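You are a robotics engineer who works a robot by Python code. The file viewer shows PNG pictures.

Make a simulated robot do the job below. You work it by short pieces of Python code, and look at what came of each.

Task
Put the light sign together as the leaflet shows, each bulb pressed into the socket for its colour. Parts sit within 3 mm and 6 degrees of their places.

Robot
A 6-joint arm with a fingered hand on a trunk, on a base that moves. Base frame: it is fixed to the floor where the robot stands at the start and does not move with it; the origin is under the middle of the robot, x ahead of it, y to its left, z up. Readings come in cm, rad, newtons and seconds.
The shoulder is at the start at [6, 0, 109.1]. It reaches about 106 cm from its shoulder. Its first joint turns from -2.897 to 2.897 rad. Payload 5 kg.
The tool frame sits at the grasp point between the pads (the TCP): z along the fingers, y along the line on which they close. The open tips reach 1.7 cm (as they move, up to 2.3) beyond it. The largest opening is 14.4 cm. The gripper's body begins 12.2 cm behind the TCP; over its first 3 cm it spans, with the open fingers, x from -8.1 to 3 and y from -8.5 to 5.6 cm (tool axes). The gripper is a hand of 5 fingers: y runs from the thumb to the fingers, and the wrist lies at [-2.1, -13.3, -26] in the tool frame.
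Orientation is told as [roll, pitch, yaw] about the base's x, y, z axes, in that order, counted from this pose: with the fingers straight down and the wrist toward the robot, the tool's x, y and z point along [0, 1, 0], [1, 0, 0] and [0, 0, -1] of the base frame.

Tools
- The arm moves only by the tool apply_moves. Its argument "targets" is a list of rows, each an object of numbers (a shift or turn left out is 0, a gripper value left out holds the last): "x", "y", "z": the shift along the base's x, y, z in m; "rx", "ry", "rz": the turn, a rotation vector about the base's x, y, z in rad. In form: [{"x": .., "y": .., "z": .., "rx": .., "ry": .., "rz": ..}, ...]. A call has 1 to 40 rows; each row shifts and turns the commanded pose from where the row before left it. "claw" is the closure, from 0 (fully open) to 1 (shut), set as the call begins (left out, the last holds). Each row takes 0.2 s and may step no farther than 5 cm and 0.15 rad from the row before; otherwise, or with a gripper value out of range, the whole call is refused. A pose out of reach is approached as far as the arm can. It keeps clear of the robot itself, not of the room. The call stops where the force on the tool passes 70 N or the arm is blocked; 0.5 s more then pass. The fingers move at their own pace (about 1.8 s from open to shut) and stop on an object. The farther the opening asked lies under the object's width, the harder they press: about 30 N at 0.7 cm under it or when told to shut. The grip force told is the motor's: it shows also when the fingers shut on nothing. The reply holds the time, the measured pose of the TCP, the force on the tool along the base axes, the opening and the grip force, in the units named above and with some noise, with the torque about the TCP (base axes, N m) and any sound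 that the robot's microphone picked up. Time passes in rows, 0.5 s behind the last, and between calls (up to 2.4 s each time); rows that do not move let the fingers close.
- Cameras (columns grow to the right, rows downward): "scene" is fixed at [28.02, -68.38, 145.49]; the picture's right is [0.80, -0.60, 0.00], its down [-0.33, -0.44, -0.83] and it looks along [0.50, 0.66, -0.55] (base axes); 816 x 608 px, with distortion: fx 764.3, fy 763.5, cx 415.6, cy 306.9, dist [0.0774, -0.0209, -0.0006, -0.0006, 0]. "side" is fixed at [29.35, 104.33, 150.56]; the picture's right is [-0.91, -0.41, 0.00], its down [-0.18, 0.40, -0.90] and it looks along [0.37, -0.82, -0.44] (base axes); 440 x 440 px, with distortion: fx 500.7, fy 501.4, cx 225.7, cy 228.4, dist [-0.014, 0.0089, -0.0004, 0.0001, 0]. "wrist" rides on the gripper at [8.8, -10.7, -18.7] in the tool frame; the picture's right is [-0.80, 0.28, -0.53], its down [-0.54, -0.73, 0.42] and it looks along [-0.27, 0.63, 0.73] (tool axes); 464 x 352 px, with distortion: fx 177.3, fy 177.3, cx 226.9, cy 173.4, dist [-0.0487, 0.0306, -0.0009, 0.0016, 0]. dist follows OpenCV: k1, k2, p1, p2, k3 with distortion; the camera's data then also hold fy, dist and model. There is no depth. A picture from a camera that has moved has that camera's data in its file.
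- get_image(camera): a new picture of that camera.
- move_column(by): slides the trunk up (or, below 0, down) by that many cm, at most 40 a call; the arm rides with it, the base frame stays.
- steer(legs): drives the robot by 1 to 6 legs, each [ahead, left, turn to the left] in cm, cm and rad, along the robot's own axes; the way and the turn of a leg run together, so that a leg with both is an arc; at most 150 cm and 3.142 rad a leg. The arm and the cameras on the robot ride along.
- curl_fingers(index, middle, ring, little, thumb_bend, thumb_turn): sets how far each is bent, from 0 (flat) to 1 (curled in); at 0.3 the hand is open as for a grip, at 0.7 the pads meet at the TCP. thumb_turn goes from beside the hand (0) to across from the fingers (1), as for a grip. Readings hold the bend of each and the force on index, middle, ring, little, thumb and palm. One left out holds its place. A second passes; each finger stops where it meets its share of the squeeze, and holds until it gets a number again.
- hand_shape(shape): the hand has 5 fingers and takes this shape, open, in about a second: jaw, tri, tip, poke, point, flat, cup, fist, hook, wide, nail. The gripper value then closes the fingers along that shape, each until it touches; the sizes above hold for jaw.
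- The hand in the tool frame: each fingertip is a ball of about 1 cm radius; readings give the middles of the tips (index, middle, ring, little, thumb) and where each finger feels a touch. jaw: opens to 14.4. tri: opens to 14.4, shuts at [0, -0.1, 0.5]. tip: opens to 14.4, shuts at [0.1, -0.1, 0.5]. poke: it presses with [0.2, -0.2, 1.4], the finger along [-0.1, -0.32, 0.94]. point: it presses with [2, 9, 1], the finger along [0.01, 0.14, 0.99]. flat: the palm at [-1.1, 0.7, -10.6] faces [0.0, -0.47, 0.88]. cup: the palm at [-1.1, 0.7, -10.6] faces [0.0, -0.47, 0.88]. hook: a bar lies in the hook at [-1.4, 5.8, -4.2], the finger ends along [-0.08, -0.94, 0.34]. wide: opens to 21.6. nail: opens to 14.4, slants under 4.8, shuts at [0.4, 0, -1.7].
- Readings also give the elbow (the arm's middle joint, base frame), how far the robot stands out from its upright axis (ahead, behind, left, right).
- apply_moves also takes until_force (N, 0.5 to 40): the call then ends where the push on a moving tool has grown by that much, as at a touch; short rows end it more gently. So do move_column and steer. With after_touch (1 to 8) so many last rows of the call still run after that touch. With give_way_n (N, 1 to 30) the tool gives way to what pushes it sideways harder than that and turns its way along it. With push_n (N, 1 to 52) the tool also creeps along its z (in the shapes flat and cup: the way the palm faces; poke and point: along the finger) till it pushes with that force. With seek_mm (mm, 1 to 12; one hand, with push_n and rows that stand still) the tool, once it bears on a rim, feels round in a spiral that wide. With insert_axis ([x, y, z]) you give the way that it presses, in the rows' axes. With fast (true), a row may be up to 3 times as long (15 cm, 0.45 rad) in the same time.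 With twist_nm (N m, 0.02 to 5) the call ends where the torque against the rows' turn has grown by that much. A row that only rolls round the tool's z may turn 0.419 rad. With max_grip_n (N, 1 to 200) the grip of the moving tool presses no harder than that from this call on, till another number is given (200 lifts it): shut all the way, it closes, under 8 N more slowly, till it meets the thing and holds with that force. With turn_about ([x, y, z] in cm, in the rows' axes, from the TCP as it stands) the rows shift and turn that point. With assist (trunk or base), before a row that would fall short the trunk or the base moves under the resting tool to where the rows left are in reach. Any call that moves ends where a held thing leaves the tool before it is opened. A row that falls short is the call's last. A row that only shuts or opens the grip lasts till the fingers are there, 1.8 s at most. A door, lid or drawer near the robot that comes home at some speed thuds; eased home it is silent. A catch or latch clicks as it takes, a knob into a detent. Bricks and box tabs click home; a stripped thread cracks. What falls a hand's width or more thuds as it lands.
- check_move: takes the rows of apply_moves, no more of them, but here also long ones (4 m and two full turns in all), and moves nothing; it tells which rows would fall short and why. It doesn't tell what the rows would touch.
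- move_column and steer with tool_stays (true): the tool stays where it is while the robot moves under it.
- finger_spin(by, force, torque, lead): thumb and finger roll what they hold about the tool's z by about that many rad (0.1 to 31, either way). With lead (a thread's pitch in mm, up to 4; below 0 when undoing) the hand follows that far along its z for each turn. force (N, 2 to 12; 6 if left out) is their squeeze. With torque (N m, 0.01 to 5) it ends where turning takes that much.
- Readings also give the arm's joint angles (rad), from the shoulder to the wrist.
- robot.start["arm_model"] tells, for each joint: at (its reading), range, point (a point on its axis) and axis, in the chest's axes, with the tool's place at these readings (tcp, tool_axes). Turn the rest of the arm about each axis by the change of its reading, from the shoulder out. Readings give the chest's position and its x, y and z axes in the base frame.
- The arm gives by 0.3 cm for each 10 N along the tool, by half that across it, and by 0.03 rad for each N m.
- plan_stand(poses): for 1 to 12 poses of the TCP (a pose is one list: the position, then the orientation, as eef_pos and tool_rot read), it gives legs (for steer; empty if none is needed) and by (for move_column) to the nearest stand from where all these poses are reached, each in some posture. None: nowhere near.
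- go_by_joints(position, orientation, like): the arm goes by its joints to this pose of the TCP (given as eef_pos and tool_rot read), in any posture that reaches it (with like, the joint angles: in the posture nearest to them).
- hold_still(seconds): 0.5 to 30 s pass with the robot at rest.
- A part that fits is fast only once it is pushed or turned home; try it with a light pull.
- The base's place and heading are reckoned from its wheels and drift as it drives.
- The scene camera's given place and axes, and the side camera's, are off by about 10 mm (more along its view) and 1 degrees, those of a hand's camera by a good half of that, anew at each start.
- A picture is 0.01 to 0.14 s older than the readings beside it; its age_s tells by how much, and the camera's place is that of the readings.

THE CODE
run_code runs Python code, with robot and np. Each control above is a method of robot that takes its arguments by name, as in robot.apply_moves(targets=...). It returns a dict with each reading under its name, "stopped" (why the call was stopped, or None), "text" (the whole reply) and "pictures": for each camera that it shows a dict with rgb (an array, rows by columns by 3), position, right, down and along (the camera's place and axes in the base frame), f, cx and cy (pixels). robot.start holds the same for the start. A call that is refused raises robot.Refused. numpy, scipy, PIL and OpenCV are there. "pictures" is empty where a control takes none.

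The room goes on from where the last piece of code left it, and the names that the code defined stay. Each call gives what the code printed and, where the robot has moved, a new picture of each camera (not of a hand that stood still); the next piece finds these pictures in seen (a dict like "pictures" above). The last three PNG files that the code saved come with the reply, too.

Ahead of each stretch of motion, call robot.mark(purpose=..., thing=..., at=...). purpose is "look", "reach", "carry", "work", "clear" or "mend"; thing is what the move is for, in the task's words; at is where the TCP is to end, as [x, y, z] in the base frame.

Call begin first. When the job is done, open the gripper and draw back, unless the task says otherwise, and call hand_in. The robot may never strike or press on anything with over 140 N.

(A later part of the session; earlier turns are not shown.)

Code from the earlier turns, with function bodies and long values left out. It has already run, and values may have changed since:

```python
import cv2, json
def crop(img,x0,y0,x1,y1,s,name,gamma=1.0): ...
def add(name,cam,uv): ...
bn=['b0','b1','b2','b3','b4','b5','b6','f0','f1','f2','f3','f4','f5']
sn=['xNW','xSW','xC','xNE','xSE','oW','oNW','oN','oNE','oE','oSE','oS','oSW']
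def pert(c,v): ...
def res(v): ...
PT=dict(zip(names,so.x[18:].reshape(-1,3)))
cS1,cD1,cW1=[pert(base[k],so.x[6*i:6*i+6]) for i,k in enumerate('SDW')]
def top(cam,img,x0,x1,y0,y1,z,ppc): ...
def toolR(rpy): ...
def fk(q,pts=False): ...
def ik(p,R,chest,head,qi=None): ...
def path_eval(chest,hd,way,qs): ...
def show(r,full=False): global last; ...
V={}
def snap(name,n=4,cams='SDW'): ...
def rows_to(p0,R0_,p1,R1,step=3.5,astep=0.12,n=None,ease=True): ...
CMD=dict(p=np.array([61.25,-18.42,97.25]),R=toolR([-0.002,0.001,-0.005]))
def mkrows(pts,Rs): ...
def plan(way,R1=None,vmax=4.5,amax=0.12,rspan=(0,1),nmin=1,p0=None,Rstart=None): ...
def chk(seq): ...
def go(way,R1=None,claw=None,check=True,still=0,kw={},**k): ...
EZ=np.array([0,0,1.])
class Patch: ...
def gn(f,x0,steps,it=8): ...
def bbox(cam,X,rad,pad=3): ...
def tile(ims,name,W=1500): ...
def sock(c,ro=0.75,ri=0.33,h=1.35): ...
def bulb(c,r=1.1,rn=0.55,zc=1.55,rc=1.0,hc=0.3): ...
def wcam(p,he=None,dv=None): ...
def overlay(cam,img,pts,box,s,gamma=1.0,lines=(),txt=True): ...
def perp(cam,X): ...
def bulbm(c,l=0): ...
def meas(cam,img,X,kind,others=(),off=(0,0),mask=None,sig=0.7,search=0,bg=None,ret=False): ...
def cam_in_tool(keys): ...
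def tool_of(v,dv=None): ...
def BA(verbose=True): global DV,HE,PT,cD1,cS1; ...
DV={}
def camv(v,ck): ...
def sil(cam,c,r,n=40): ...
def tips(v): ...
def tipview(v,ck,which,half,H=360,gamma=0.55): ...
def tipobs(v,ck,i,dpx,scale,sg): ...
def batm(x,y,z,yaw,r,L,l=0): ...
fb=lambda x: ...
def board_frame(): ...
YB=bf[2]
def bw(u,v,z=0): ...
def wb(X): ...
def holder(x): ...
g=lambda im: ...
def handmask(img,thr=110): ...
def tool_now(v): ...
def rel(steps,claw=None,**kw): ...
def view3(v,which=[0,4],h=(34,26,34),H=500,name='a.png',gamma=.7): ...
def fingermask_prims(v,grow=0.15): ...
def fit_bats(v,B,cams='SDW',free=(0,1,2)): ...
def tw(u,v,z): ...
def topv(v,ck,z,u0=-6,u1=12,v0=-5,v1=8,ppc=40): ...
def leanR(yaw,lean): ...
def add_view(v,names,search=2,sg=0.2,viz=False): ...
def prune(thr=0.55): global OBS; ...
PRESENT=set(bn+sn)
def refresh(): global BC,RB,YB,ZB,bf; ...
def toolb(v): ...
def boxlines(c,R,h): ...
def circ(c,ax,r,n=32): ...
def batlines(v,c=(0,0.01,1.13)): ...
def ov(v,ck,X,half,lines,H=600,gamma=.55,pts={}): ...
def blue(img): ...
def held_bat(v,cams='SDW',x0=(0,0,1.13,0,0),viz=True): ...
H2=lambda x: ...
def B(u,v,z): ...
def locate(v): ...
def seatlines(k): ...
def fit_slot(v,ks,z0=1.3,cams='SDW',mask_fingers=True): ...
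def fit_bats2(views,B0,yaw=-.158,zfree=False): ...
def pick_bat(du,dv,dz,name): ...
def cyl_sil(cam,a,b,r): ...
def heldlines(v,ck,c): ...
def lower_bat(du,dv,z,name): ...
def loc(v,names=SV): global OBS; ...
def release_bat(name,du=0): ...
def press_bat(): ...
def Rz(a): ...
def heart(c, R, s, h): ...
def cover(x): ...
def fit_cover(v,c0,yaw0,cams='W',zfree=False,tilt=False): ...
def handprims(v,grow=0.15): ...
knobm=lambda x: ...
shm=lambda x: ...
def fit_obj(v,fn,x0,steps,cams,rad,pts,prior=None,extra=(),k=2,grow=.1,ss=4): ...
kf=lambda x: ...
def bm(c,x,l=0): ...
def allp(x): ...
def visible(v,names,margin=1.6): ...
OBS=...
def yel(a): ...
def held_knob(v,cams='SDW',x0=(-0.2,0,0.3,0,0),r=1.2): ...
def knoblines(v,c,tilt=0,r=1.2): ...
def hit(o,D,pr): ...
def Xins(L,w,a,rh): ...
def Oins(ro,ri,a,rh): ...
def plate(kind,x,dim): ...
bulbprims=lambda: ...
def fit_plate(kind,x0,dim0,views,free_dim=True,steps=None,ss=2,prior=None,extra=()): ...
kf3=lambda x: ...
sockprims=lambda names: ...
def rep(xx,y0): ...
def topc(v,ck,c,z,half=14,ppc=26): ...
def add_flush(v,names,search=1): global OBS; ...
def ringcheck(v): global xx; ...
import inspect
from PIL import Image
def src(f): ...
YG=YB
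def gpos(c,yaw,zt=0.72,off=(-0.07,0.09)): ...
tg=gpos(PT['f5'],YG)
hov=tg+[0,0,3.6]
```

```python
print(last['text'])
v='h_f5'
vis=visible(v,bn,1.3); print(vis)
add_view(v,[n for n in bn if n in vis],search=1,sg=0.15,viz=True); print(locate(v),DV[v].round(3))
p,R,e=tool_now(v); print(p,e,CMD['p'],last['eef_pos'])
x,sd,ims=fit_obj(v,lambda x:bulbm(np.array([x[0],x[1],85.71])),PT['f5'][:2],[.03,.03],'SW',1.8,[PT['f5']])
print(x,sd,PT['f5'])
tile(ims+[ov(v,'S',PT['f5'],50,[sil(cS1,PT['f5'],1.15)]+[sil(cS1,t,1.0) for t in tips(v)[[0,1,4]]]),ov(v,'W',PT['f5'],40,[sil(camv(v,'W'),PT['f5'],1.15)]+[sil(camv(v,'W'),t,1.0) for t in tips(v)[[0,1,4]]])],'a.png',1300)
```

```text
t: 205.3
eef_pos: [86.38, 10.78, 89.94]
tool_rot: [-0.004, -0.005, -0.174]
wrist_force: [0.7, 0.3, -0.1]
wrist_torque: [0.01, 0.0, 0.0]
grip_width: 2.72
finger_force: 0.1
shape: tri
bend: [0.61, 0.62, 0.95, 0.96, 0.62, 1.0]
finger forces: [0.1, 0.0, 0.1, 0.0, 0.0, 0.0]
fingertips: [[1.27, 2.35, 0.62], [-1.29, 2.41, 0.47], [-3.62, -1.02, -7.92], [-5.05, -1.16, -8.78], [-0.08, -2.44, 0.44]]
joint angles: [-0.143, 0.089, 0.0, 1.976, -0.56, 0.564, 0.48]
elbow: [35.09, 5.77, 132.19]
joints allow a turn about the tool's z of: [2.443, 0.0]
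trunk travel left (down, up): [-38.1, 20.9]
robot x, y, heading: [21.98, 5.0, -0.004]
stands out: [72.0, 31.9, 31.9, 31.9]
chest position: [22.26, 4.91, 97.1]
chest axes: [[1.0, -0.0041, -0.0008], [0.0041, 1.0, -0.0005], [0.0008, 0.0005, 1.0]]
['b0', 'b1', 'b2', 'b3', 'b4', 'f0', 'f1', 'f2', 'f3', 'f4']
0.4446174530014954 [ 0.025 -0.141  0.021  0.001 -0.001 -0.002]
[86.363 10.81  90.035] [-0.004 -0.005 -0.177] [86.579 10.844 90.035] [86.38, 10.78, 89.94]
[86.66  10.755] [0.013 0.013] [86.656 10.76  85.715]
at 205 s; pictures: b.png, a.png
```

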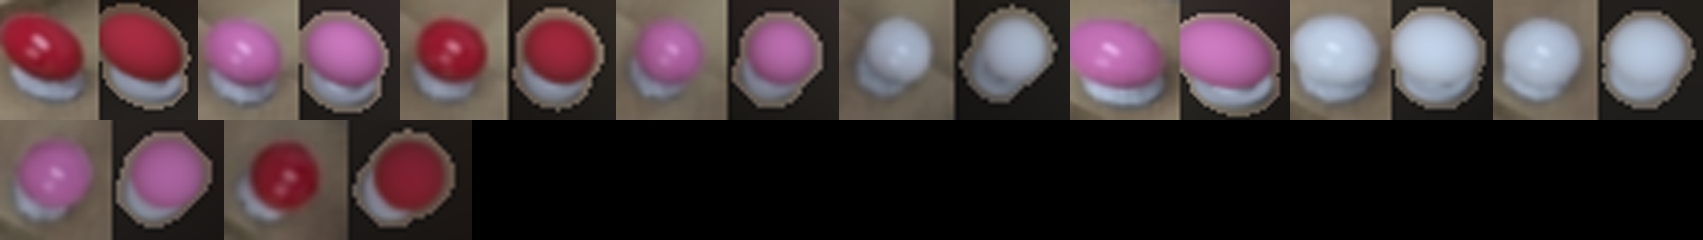

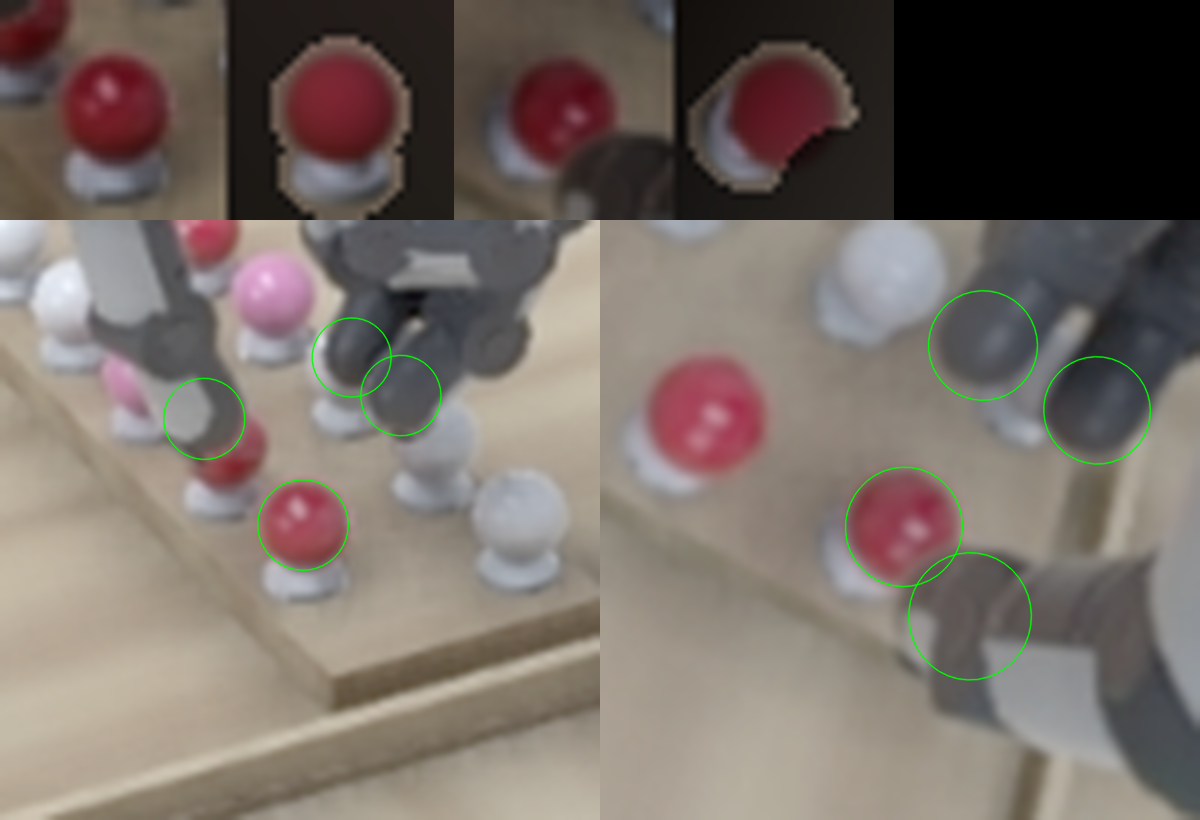

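```python
for dy in (-0.5,-0.2,-0.05,0.05,0.2,0.5):
    print(dy,chk([(CMD['p'],YG+dy)])[:200])
print()
for n,ps in (('f5',0),('f4',0),('f2',0),('b2',0),('b0',-28),('f3',0),('b3',0),('f0',0),('f1',0),('b1',0),('b4',0),('b5',0),('b6',0)):
    y=YG+np.radians(ps); t=gpos(PT[n],y)
    q,e=ik(t,toolR([0,0,y]),np.array(last['chest position']),-0.004,last['joint angles'])
    print(n,q.round(2),round(e,3),chk([(t+[0,0,4],y),(t,y)])[:100])
for n in sn:
  for ps in (-22,0,22):
    y=YG+np.radians(ps); t=gpos(PT[n]+[0,0,1.72],y)
    q,e=ik(t,toolR([0,0,y]),np.array(last['chest position']),-0.004,last['joint angles'])
    print(n,ps,q.round(2),round(e,3),chk([((84,0,93),YG),(t+[0,0,5],y),(t,y)])[:100])
```

```text
-0.5 every row is in reach
-0.2 every row is in reach
-0.05 every row is in reach
0.05 every row is in reach
0.2 every row is in reach
0.5 every row is in reach

f5 [-0.14  0.14  0.    2.01 -0.59  0.48  0.57] 0.0 every row is in reach
f4 [-0.23  0.18  0.    1.96 -0.69  0.53  0.7 ] 0.0 every row is in reach
f2 [-0.4   0.28  0.    1.83 -0.81  0.65  0.87] 0.0 every row is in reach
b2 [-0.38  0.42  0.    1.63 -0.77  0.7   0.78] 0.0 every row is in reach
b0 [-0.58  0.71  0.    1.18 -1.05  1.32  1.13] 0.0 every row is in reach
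f3 [-0.32  0.22  0.    1.9  -0.76  0.59  0.8 ] 0.0 every row is in reach
b3 [-0.31  0.36  0.    1.71 -0.72  0.64  0.72] 0.0 every row is in reach
f0 [-0.53  0.42  0.    1.63 -0.87  0.79  0.93] 0.0 every row is in reach
f1 [-0.47  0.34  0.    1.74 -0.85  0.72  0.91] 0.0 every row is in reach
b1 [-0.45  0.49  0.    1.52 -0.8   0.78  0.81] 0.0 every row is in reach
b4 [-0.24  0.32  0.    1.78 -0.66  0.58  0.64] 0.0 every row is in reach
b5 [-0.15  0.28  0.    1.83 -0.58  0.52  0.54] 0.0 every row is in reach
b6 [-0.07  0.25  0.    1.87 -0.48  0.48  0.39] 0.0 every row is in reach
xNW -22 [ 0.39  0.12  0.    1.99 -0.37  0.46  0.25] 0.0 every row is in reach
xNW 0 [ 0.5   0.16  0.    1.95  0.32  0.53 -0.82] 0.0 every row is in reach
xNW 22 [ 0.58  0.24  0.    1.84  0.5   0.82 -1.49] 0.0 every row is in reach
xSW -22 [ 0.43 -0.09  0.    2.23 -0.31  0.42  0.17] 0.0 every row is in reach
xSW 0 [ 0.56 -0.05  0.    2.19  0.42  0.53 -0.97] 0.0 every row is in reach
xSW 22 [ 0.65  0.05  0.    2.08  0.55  0.84 -1.61] 0.0 every row is in reach
xC -22 [ 0.5   0.05  0.    2.08 -0.19  0.43  0.01] 0.0 every row is in reach
xC 0 [ 0.61  0.1   0.    2.02  0.43  0.57 -1.04] 0.0 every row is in reach
xC 22 [ 0.69  0.2   0.    1.9   0.52  0.89 -1.63] 0.0 every row is in reach
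xNE -22 [ 0.56  0.19  0.    1.91 -0.11  0.46 -0.12] 0.0 every row is in reach
xNE 0 [ 0.65  0.24  0.    1.84  0.41  0.63 -1.07] 0.0 every row is in reach
xNE 22 [ 0.72  0.34  0.    1.71  0.47  0.95 -1.62] 0.0 every row is in reach
xSE -22 [ 0.63 -0.01  0.    2.14  0.03  0.42 -0.3 ] 0.0 every row is in reach
xSE 0 [ 0.74  0.06  0.    2.07  0.51  0.64 -1.24] 0.0 every row is in reach
xSE 22 [ 0.81  0.17  0.    1.94  0.52  0.97 -1.76] 0.0 every row is in reach
oW -22 [ 0.73  0.18  0.    1.92  0.15  0.48 -0.51] 0.0 every row is in reach
oW 0 [ 0.82  0.25  0.    1.83  0.48  0.73 -1.3 ] 0.0 every row is in reach
oW 22 [ 0.87  0.37  0.    1.67  0.45  1.07 -1.78] 0.0 every row is in reach
oNW -22 [ 0.72  0.29  0.    1.78  0.1   0.52 -0.47] 0.0 every row is in reach
oNW 0 [ 0.8   0.36  0.    1.68  0.43  0.76 -1.25] 0.0 every row is in reach
oNW 22 [ 0.85  0.48  0.    1.51  0.41  1.1  -1.73] 0.0 every row is in reach
oN -22 [ 0.76  0.38  0.    1.65  0.12  0.57 -0.55] 0.0 every row is in reach
oN 0 [ 0.84  0.46  0.    1.53  0.39  0.83 -1.27] 0.0 every row is in reach
oN 22 [ 0.88  0.59  0.    1.34  0.36  1.18 -1.74] 0.0 every row is in reach
oNE -22 [ 0.84  0.41  0.    1.61  0.19  0.61 -0.69] 0.0 every row is in reach
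oNE 0 [ 0.91  0.5   0.    1.48  0.39  0.89 -1.35] 0.0 every row is in reach
oNE 22 [ 0.95  0.63  0.    1.27  0.34  1.25 -1.8 ] 0.0 every row is in reach
oE -22 [ 0.91  0.36  0.    1.68  0.27  0.61 -0.82] 0.0 every row is in reach
oE 0 [ 0.97  0.45  0.    1.55  0.43  0.91 -1.44] 0.0 every row is in reach
oE 22 [ 1.01  0.58  0.    1.34  0.34  1.27 -1.88] 0.0 every row is in reach
oSE -22 [ 0.94  0.25  0.    1.83  0.34  0.58 -0.89] 0.0 every row is in reach
oSE 0 [ 1.01  0.35  0.    1.7   0.47  0.89 -1.51] 0.0 every row is in reach
oSE 22 [ 1.04  0.48  0.    1.51  0.37  1.24 -1.93] 0.0 every row is in reach
oS -22 [ 0.9   0.15  0.    1.96  0.34  0.53 -0.85] 0.0 every row is in reach
oS 0 [ 0.98  0.24  0.    1.84  0.51  0.84 -1.51] 0.0 every row is in reach
oS 22 [ 1.02  0.37  0.    1.67  0.42  1.18 -1.93] 0.0 every row is in reach
oSW -22 [ 0.81  0.12  0.    2.    0.26  0.49 -0.68] 0.0 every row is in reach
oSW 0 [ 0.9   0.2   0.    1.9   0.51  0.77 -1.42] 0.0 every row is in reach
oSW 22 [ 0.94  0.32  0.    1.74  0.45  1.11 -1.87] 0.0 every row is in reach
at 205 s; pictures: scene, wrist, side
```

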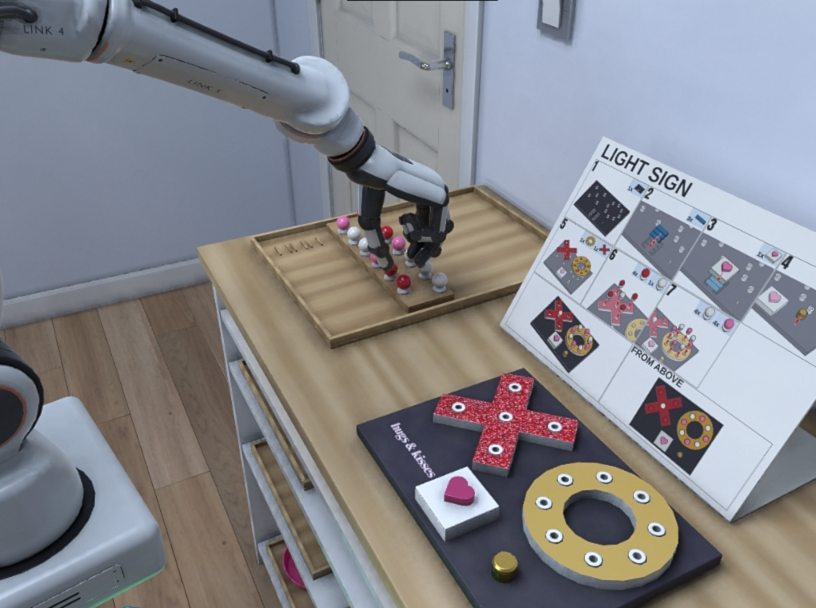

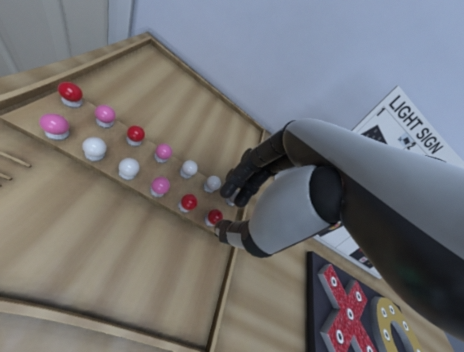

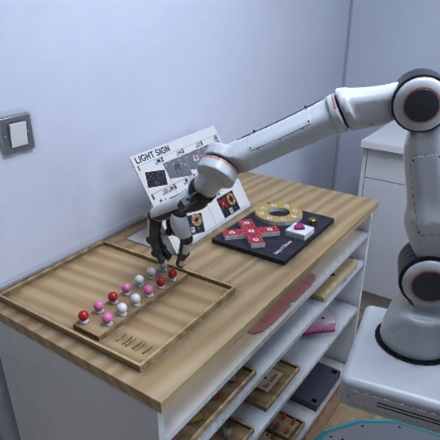

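```python
d=tg-p; d[0]*=0.85
rel([d*.25,d*.35,d*.25,d*.15],until_force=4)
snap('g_f5',4); v='g_f5'
def locb(v,skip=()):
    global OBS
    OBS=[o for o in OBS if o[0]!=v]
    vis=[n for n in visible(v,bn,1.3) if n not in skip]
    cam=camv(v,'W'); vis=[n for n in vis if np.linalg.norm(cam.proj(PT[n])[0]-[227,173])<165]
    add_view(v,vis,search=1,sg=0.15); return vis,locate(v)
print(locb(v)); p,R,e=tool_now(v); print(p,e,tg,CMD['p'],'ball in tool',R.T@(PT['f5']-p))
def ballview(v,c,name='a.png',extra=[]):
    tile([ov(v,ck,c,h,[sil(camv(v,ck),c,1.15)]+[sil(camv(v,ck),t,0.85) for t in tips(v)[[0,1,4]]]+extra,H=500) for ck,h in (('S',45),('W',40),('D',22))],name,1600)
ballview(v,PT['f5'])
```

```text
t:207.6 | eef_pos:[86.73, 10.84, 86.56] | tool_rot:[-0.006, -0.007, -0.174] | wrist_force:[-0.2, 0.6, 0.7] | wrist_torque:[-0.03, -0.04, -0.01] | grip_width:2.65 | finger_force:0.0 | stop: stopped in row 4: the force on the tool changed by as much as was asked; the commanded pose now lies on the row's line, as far along as the tool got
   idx [1.27, 2.35, 0.62] th [-0.08, -2.44, 0.44] ff [0.0, 0.8, 0.0, 0.1, 0.0, 0.0] touch: [-, [-1.73, 4.82, 0.01], -, -, -] joints allow a turn about the tool's z of: [3.665, 0.0] stopped in row 4: the force on the tool changed by as much as was asked; the commanded pose now lies on the row's line, as far along as the tool got
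(['b1', 'b2', 'b3', 'b4', 'f1', 'f2', 'f3', 'f4'], np.float64(0.4396727957799537))
[86.665 10.801 86.668] [-0.005 -0.008 -0.173] [86.579 10.844 86.435] [86.73 10.84 86.56] ball in tool [-0.037 -0.01   0.953]
at 208 s; pictures: scene, wrist, side, a.png
```

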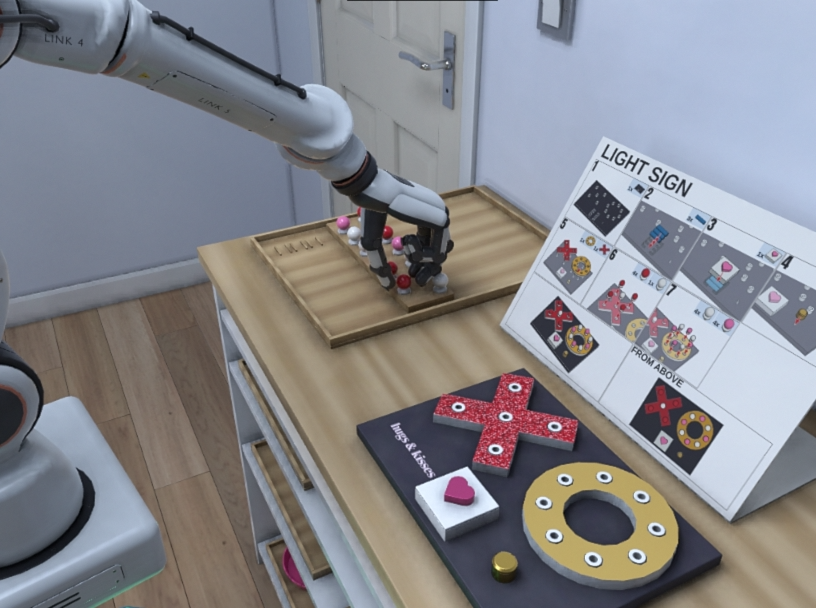

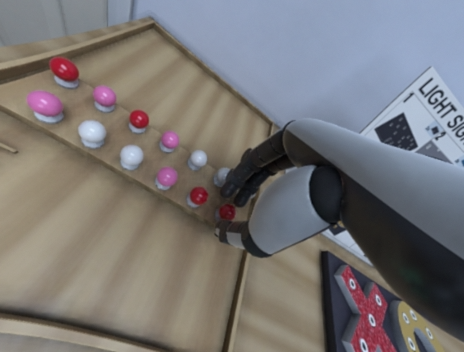

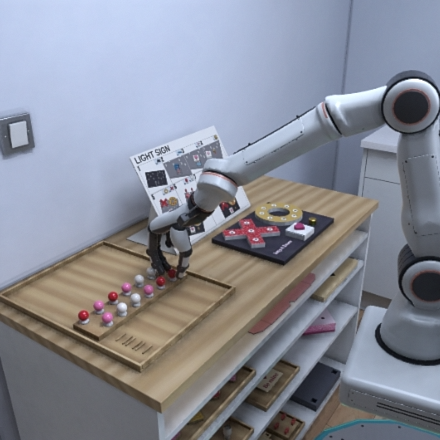

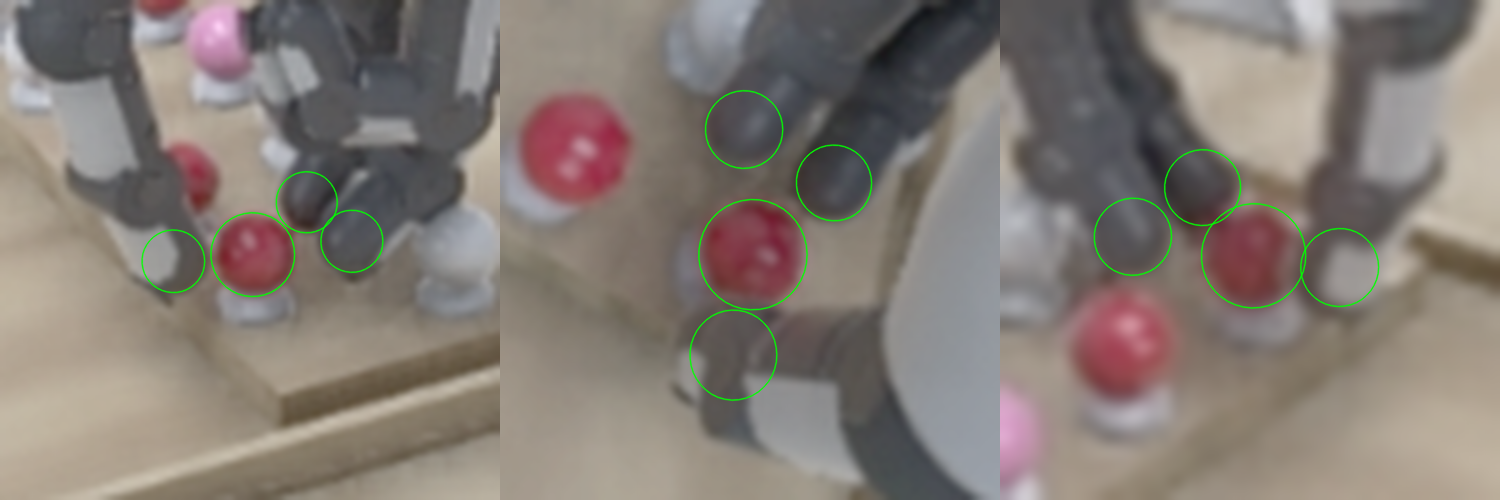

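```python
rel([[-0.05,0,0],[-0.03,0,-0.1],[0,0,-0.08]],claw=1-2.15/14.4)
rel([[0,0,0],[0,0,0]],claw=1,max_grip_n=18)
print(last['text'])
snap('k_f5',4); v='k_f5'
print(locb(v,['f5'])); p,R,e=tool_now(v); print(p,e,CMD['p'],'ball in tool',R.T@(PT['f5']-p))
ballview(v,PT['f5'])
```

```text
t:209.2 | eef_pos:[86.67, 10.82, 86.65] | tool_rot:[-0.004, -0.007, -0.174] | wrist_force:[-1.2, 0.2, 3.2] | wrist_torque:[0.05, -0.01, 0.01] | grip_width:2.06 | finger_force:2.9 | stop: None
   idx [1.21, 1.73, 0.45] th [0.01, -1.82, 0.21] ff [1.1, 1.1, 0.0, 0.0, 2.1, 0.0] touch: [[0.55, 1.25, 0.76], [-0.66, 1.19, 0.61], -, -, [-0.2, -0.86, 0.61]] joints allow a turn about the tool's z of: [3.665, 0.0]
t:210.3 | eef_pos:[86.54, 10.94, 86.42] | tool_rot:[-0.006, -0.003, -0.176] | wrist_force:[-1.5, 1.0, 1.2] | wrist_torque:[0.01, 0.02, -0.03] | grip_width:2.12 | finger_force:17.8 | stop: None
   idx [1.25, 1.68, 0.41] th [0.05, -1.72, 0.32] ff [3.8, 5.2, 0.1, 0.1, 10.6, 0.0] mean force: [-1.6, 0.09, 1.32] touch: [[0.6, 1.26, 0.59], [-0.63, 1.17, 0.61], -, -, [-0.04, -0.97, 0.43]] joints allow a turn about the tool's z of: [3.665, 0.0]
t: 210.3
eef_pos: [86.54, 10.94, 86.42]
tool_rot: [-0.006, -0.003, -0.176]
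wrist_force: [-1.5, 1.0, 1.2]
mean force: [-1.6, 0.09, 1.32]
wrist_torque: [0.01, 0.02, -0.03]
grip_width: 2.12
finger_force: 17.8
shape: tri
bend: [0.67, 0.66, 1.0, 1.0, 0.64, 1.0]
finger forces: [3.8, 5.2, 0.1, 0.1, 10.6, 0.0]
fingertips: [[1.25, 1.68, 0.41], [-1.19, 1.83, 0.47], [-3.54, -0.63, -9.34], [-5.25, -0.75, -10.03], [0.05, -1.72, 0.32]]
touch: [[0.6, 1.26, 0.59], [-0.63, 1.17, 0.61], -, -, [-0.04, -0.97, 0.43]]
joint angles: [-0.145, 0.138, 0.0, 2.011, -0.616, 0.478, 0.59]
elbow: [36.79, 6.05, 131.53]
joints allow a turn about the tool's z of: [3.665, 0.0]
trunk travel left (down, up): [-38.1, 20.9]
robot x, y, heading: [21.98, 5.0, -0.004]
stands out: [71.8, 31.9, 31.9, 31.9]
chest position: [22.25, 4.91, 97.1]
chest axes: [[1.0, -0.0041, -0.0007], [0.0041, 1.0, -0.0006], [0.0007, 0.0006, 1.0]]
(['b1', 'b2', 'b3', 'b4', 'f1', 'f2', 'f3', 'f4'], np.float64(0.44616820917118516))
[86.551 10.845 86.54 ] [-0.005 -0.004 -0.172] [86.65 10.84 86.38] ball in tool [-0.062  0.115  0.826]
at 210 s; pictures: scene, wrist, side, a.png
```

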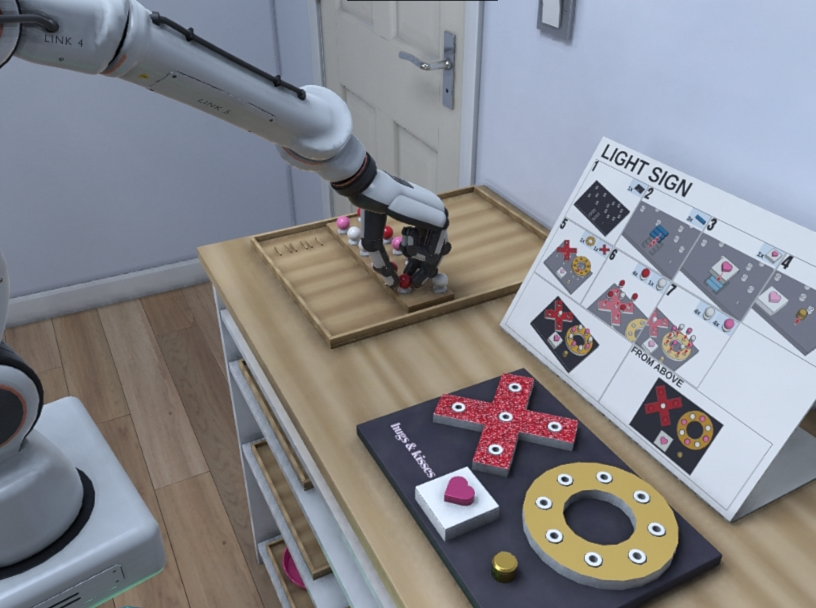

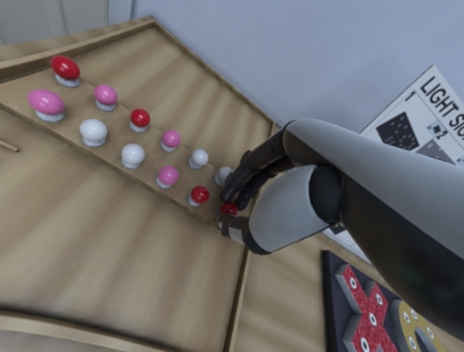

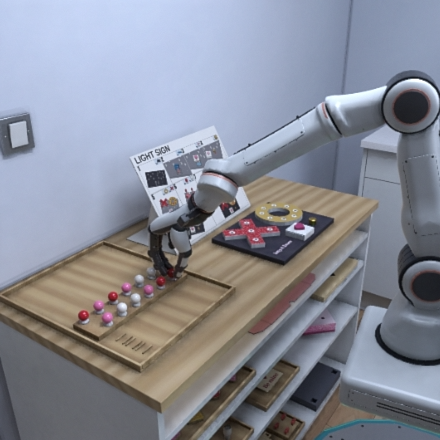

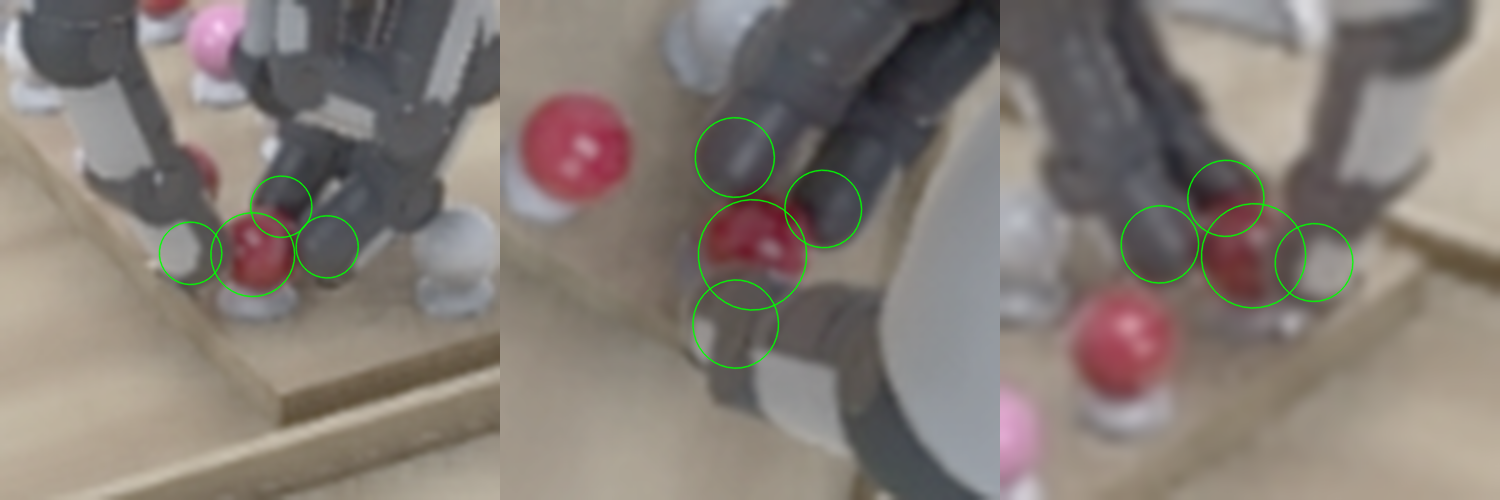

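```python
sk='xNE'; 
seat=gpos(PT[sk]+[0,0,1.72],YG,0.75,(-0.03,0.15))
robot.mark(purpose='carry',thing='red bulb',at=[float(x) for x in seat])
r=rel([[0.05,0,.3],[0,0,.6],[0,0,.9],[0,0,1.2],[0,0,1.4]])
PRESENT.discard('f5')
snap('l_f5',4); v='l_f5'
print(locb(v,['f5'])); p,R,e=tool_now(v); print(p,e,CMD['p'])
c=p+R@[-0.05,0.15,0.8]
ballview(v,c)
```

```text
t:211.9 | eef_pos:[86.63, 10.84, 90.95] | tool_rot:[-0.004, -0.005, -0.174] | wrist_force:[-0.3, -0.3, -1.1] | wrist_torque:[0.0, 0.0, 0.03] | grip_width:1.69 | finger_force:12.5 | stop: None
   idx [1.19, 1.59, 0.54] th [0.05, -1.72, 0.32] ff [4.7, 6.6, 0.0, 0.0, 8.9, 0.1] touch: [[0.71, 1.04, 0.53], [-0.79, 1.22, 0.68], -, -, [-0.12, -0.77, 0.59]] joints allow a turn about the tool's z of: [2.443, 0.0]
(['b1', 'b2', 'b3', 'b4', 'b5', 'f1', 'f2', 'f3', 'f4'], np.float64(0.40913951769690843))
[86.558 10.781 90.933] [-0.002 -0.002 -0.176] [86.7  10.84 90.78]
at 212 s; pictures: scene, wrist, side, a.png
```

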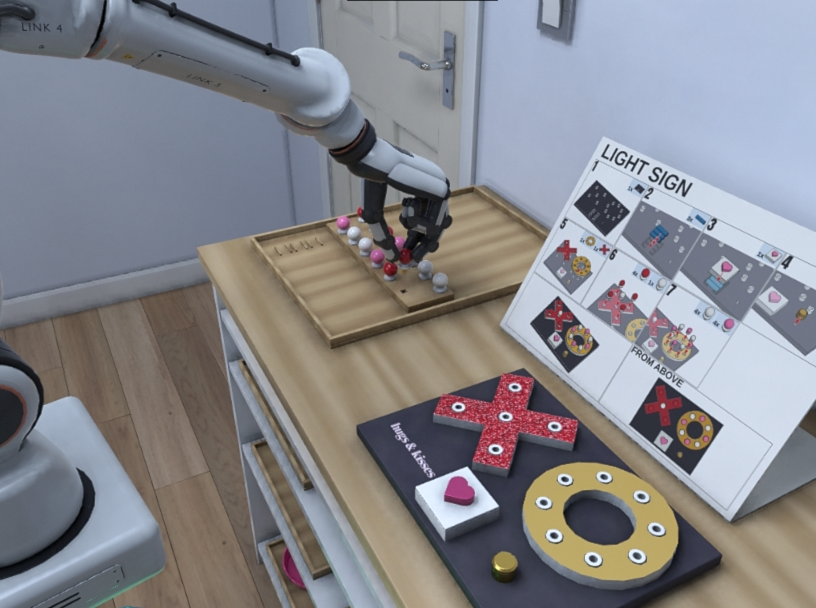

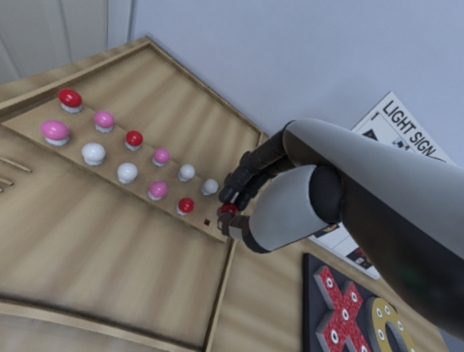

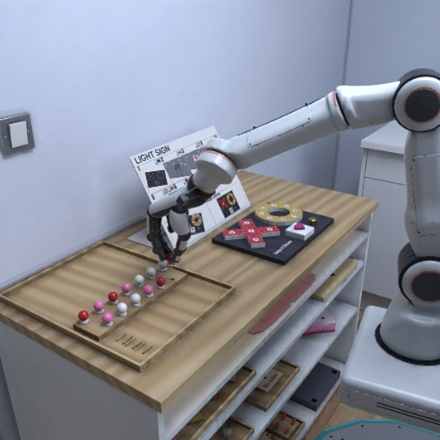

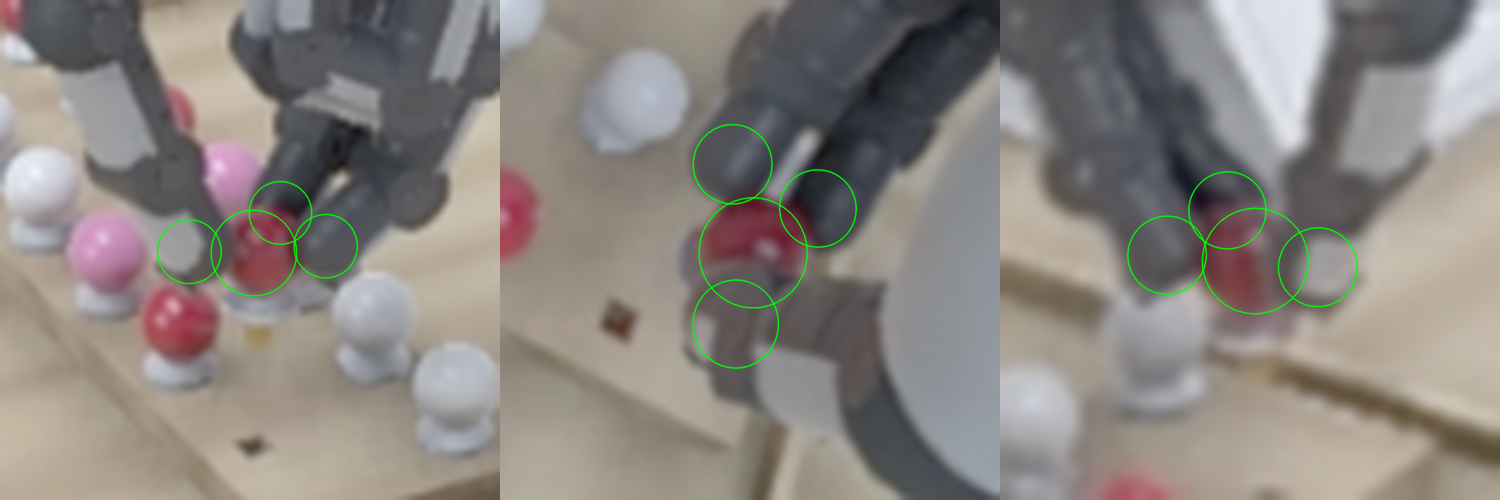

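```python
hov=seat+[0,0,2.3]
go([(85.2,2,92),(82,-20,92),hov+[0,0.6,0.6],hov])
snap('h_xNE',6); v='h_xNE'
def locs(v,skip=()):
    cam=camv(v,'W'); hp=handprims(v,0.25); out=[]
    bl=[('sph',PT[n]+[0,0,1.72],1.35) for n in FILLED]
    p,R=tool_of(v,DV.get(v)); bl.append(('sph',p+R@[0,0.1,0.8],1.3)); bl.append(('sph',p+R@[0,0.1,2.5],1.1))
    for n in sn:
        if n in FILLED or n in skip: continue
        ring=np.vstack([circ(PT[n],EZ,1.05)[::3],PT[n]]); uv=cam.proj(ring)
        if uv.min()<3 or uv[:,0].max()>460 or uv[:,1].max()>348: continue
        if (uv[:,0]>283).any() and (uv[:,1]>118).any(): continue
        D=ring-cam.pos; D/=np.linalg.norm(D,axis=1,keepdims=True)
        if any(np.isfinite(hit(cam.pos,D,pr)[0]).any() for pr in [q for l,q in hp]+bl): continue
        out.append(n)
    ims=add_flush(v,out); return out,(locate(v) if out else None),ims
FILLED=set()
o,e,ims=locs(v); print(o,e,DV.get(v)); p,R,e=tool_now(v); print(p,e,CMD['p'])
tile(ims,'b.png')
c=p+R@[-0.05,0.15,0.8]
ballview(v,c,extra=[circ(PT[sk],EZ,0.8),circ(PT[sk],EZ,0.4)])
```

```text
t:215.0 | eef_pos:[81.14, -25.69, 89.99] | tool_rot:[-0.004, -0.005, -0.174] | wrist_force:[0.1, 0.5, 0.2] | wrist_torque:[0.01, -0.02, 0.04] | grip_width:1.5 | finger_force:17.5 | stop: None
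   idx [1.24, 1.51, 0.47] th [-0.03, -1.53, 0.33] ff [7.0, 7.5, 0.0, 0.0, 12.7, 0.0] touch: [[0.52, 1.17, 0.72], [-0.83, 1.11, 0.76], -, -, [-0.08, -0.78, 0.6]] joints allow a turn about the tool's z of: [0.175, -1.571]
['xNW', 'xSW', 'xC', 'xSE', 'oS', 'oSW'] 0.043033777395717863 [-0.068  0.05   0.011  0.     0.001  0.002]
[ 81.075 -25.751  90.009] [-0.005 -0.002 -0.175] [ 81.158 -25.785  90.131]
at 215 s; pictures: scene, wrist, side, b.png, a.png
```

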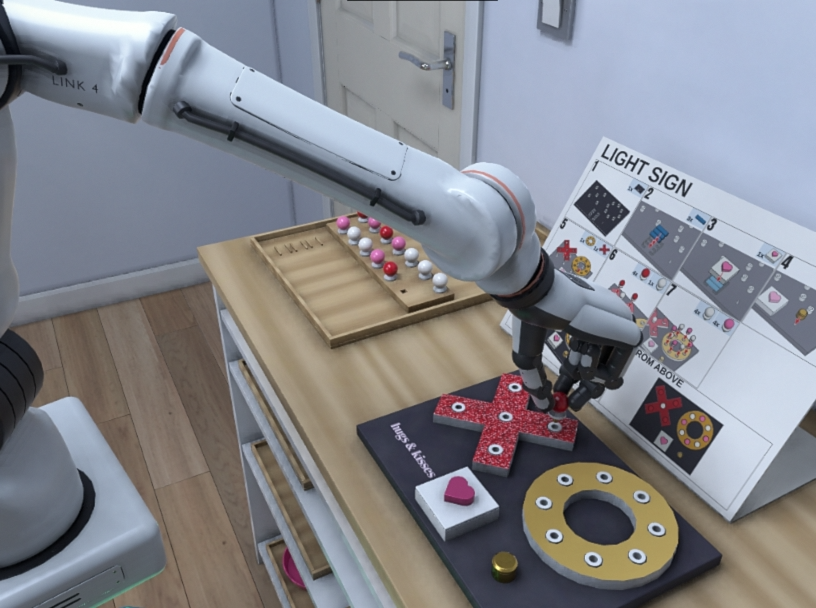

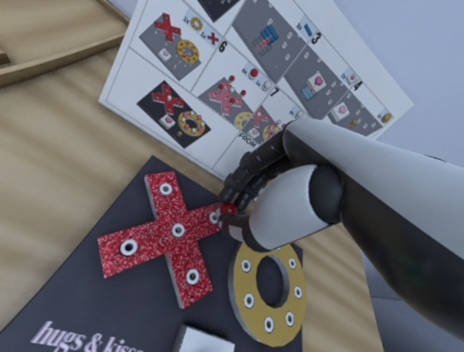

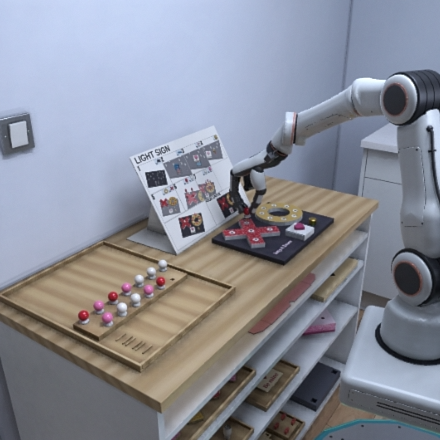

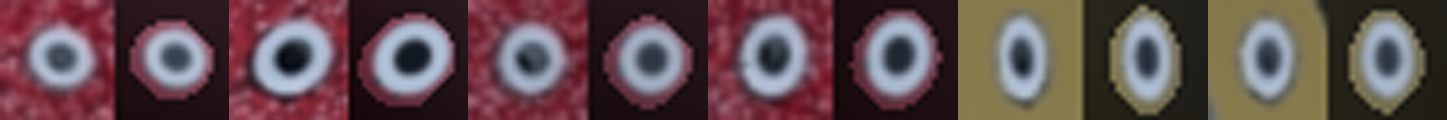

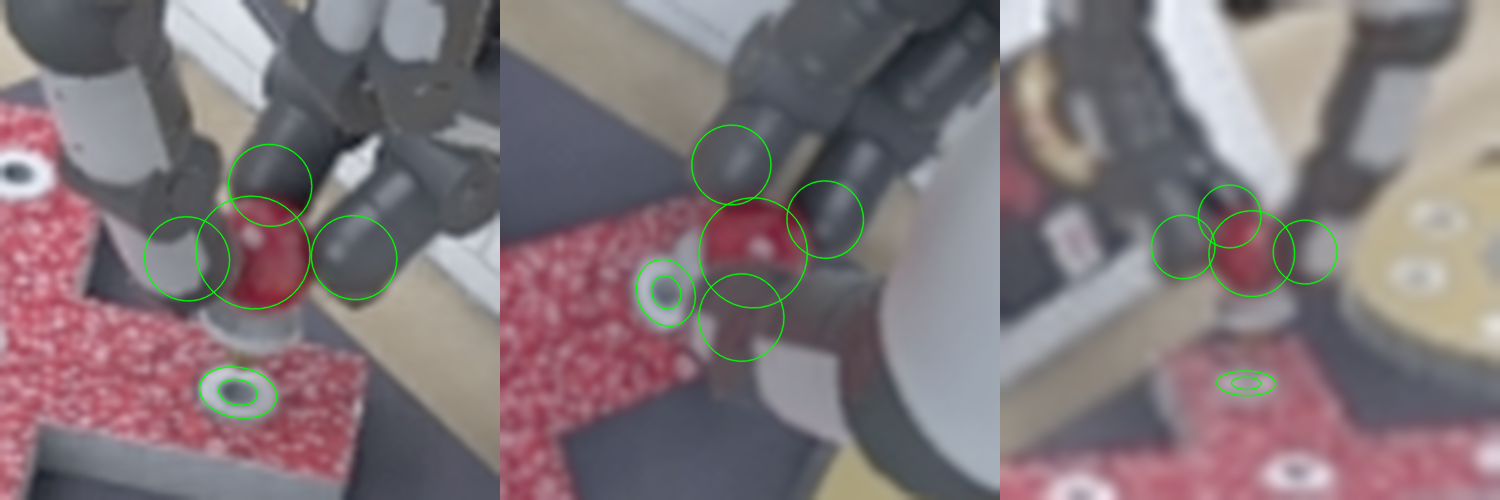

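```python
def bulbfull(c,ax,L=2.85,rs=0.35):
    return [(0,('sph',c,1.15)),(1,('cyl',c-ax*1.5,c,0.6)),(2,('cyl',c-ax*1.72,c-ax*1.45,1.0)),(3,('cyl',c-ax*L,c-ax*1.7,rs))]
def bulblines(cam,c,ax,L=2.85,rs=0.35):
    return [sil(cam,c,1.15),circ(c-ax*1.72,ax,1.0),circ(c-ax*L,ax,rs)]
def tipprims(v,grow=0.0):
    p,R=tool_of(v,DV.get(v)); ft=np.array(V[v]['r']['fingertips']); out=[]
    for i,d,r in ((0,[0.1,0.72,-0.68],0.85),(1,[-0.1,0.76,-0.64],0.85),(4,[0,-0.5,-0.86],1.1)):
        for s in (0,.5,1.0,1.5,2.0,2.6,3.2): out.append((0,('sph',R@(ft[i]+s*np.array(d))+p,r+grow+0.07*s)))
    return out
def held_bulb(v,x0=(-0.08,0.25,0.9,0,0),cams='SDW',L=2.85,prior=(.2,.25,.25,.08,.08),grow=0.12):
    pt,Rt=tool_of(v,DV.get(v))
    def ca(x):
        c=pt+Rt@np.array(x[:3]); ax=-Rt@np.array([x[3],x[4],1]); return c,ax/np.linalg.norm(ax)
    f=lambda x:bulbfull(*ca(x),L=L)
    ps=[]; c,ax=ca(x0)
    for ck in cams:
        cam=camv(v,ck); p=Patch(cam,V[v][ck]['rgb'],bbox(cam,[c,c-ax*2.0],1.4),ss=4)
        Tb=np.min([hit(cam.pos,p.D,pr)[0] for l,pr in f(x0)],0); Th=np.min([hit(cam.pos,p.D,pr)[0] for l,pr in tipprims(v,grow)],0)
        Tb=np.where(np.isfinite(Tb),Tb,np.linalg.norm(c-cam.pos)-0.1)
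        occ=cv2.resize((Th<Tb).reshape(p.h*p.ss,-1).astype(np.float32),(p.w,p.h),interpolation=cv2.INTER_AREA)>0.15
        p.m&=p.near(f(x0),2 if ck!='D' else 1)&~occ
        if p.m.sum()>20: ps.append(p)
    x0=np.array(x0,float)
    x,e,sd=gn(lambda x:np.concatenate([p.res(f(x)) for p in ps]+[(x-x0)/np.array(prior)*20]),x0,[.03,.03,.03,.015,.015])
    return x,sd,ca(x),[p.viz(f(x),260) for p in ps]
out=[]
for v in ('l_f5','h_xNE'):
    x,sd,(c,ax),ims=held_bulb(v); x,sd,(c,ax),ims=held_bulb(v,x); print(v,x.round(3),sd.round(3),c,ax, 'pin',c-ax*2.85)
    out+=ims
    tile([ov(v,ck,c-ax*0.8,h,bulblines(camv(v,ck),c,ax),H=450) for ck,h in (('S',24),('W',20),('D',12))]+[ov(v,ck,c-ax*0.8,h,[],H=450) for ck,h in (('S',24),('W',20),('D',12))],'a.png' if v=='l_f5' else 'c.png',1400)
tile(out,'b.png',1500); print(PT[sk])
```

```text
l_f5 [-0.136  0.342  0.842  0.031 -0.073] [0.027 0.034 0.021 0.021 0.021] [86.873 10.585 90.092] [ 0.064 -0.04   0.997] pin [86.691 10.7   87.25 ]
h_xNE [-0.116  0.248  0.884  0.051 -0.012] [0.021 0.035 0.023 0.016 0.02 ] [ 81.3   -25.914  89.126] [ 0.002 -0.047  0.999] pin [ 81.295 -25.781  86.279]
[ 81.3   -25.84   85.361]
at 215 s; pictures: a.png, c.png, b.png
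```

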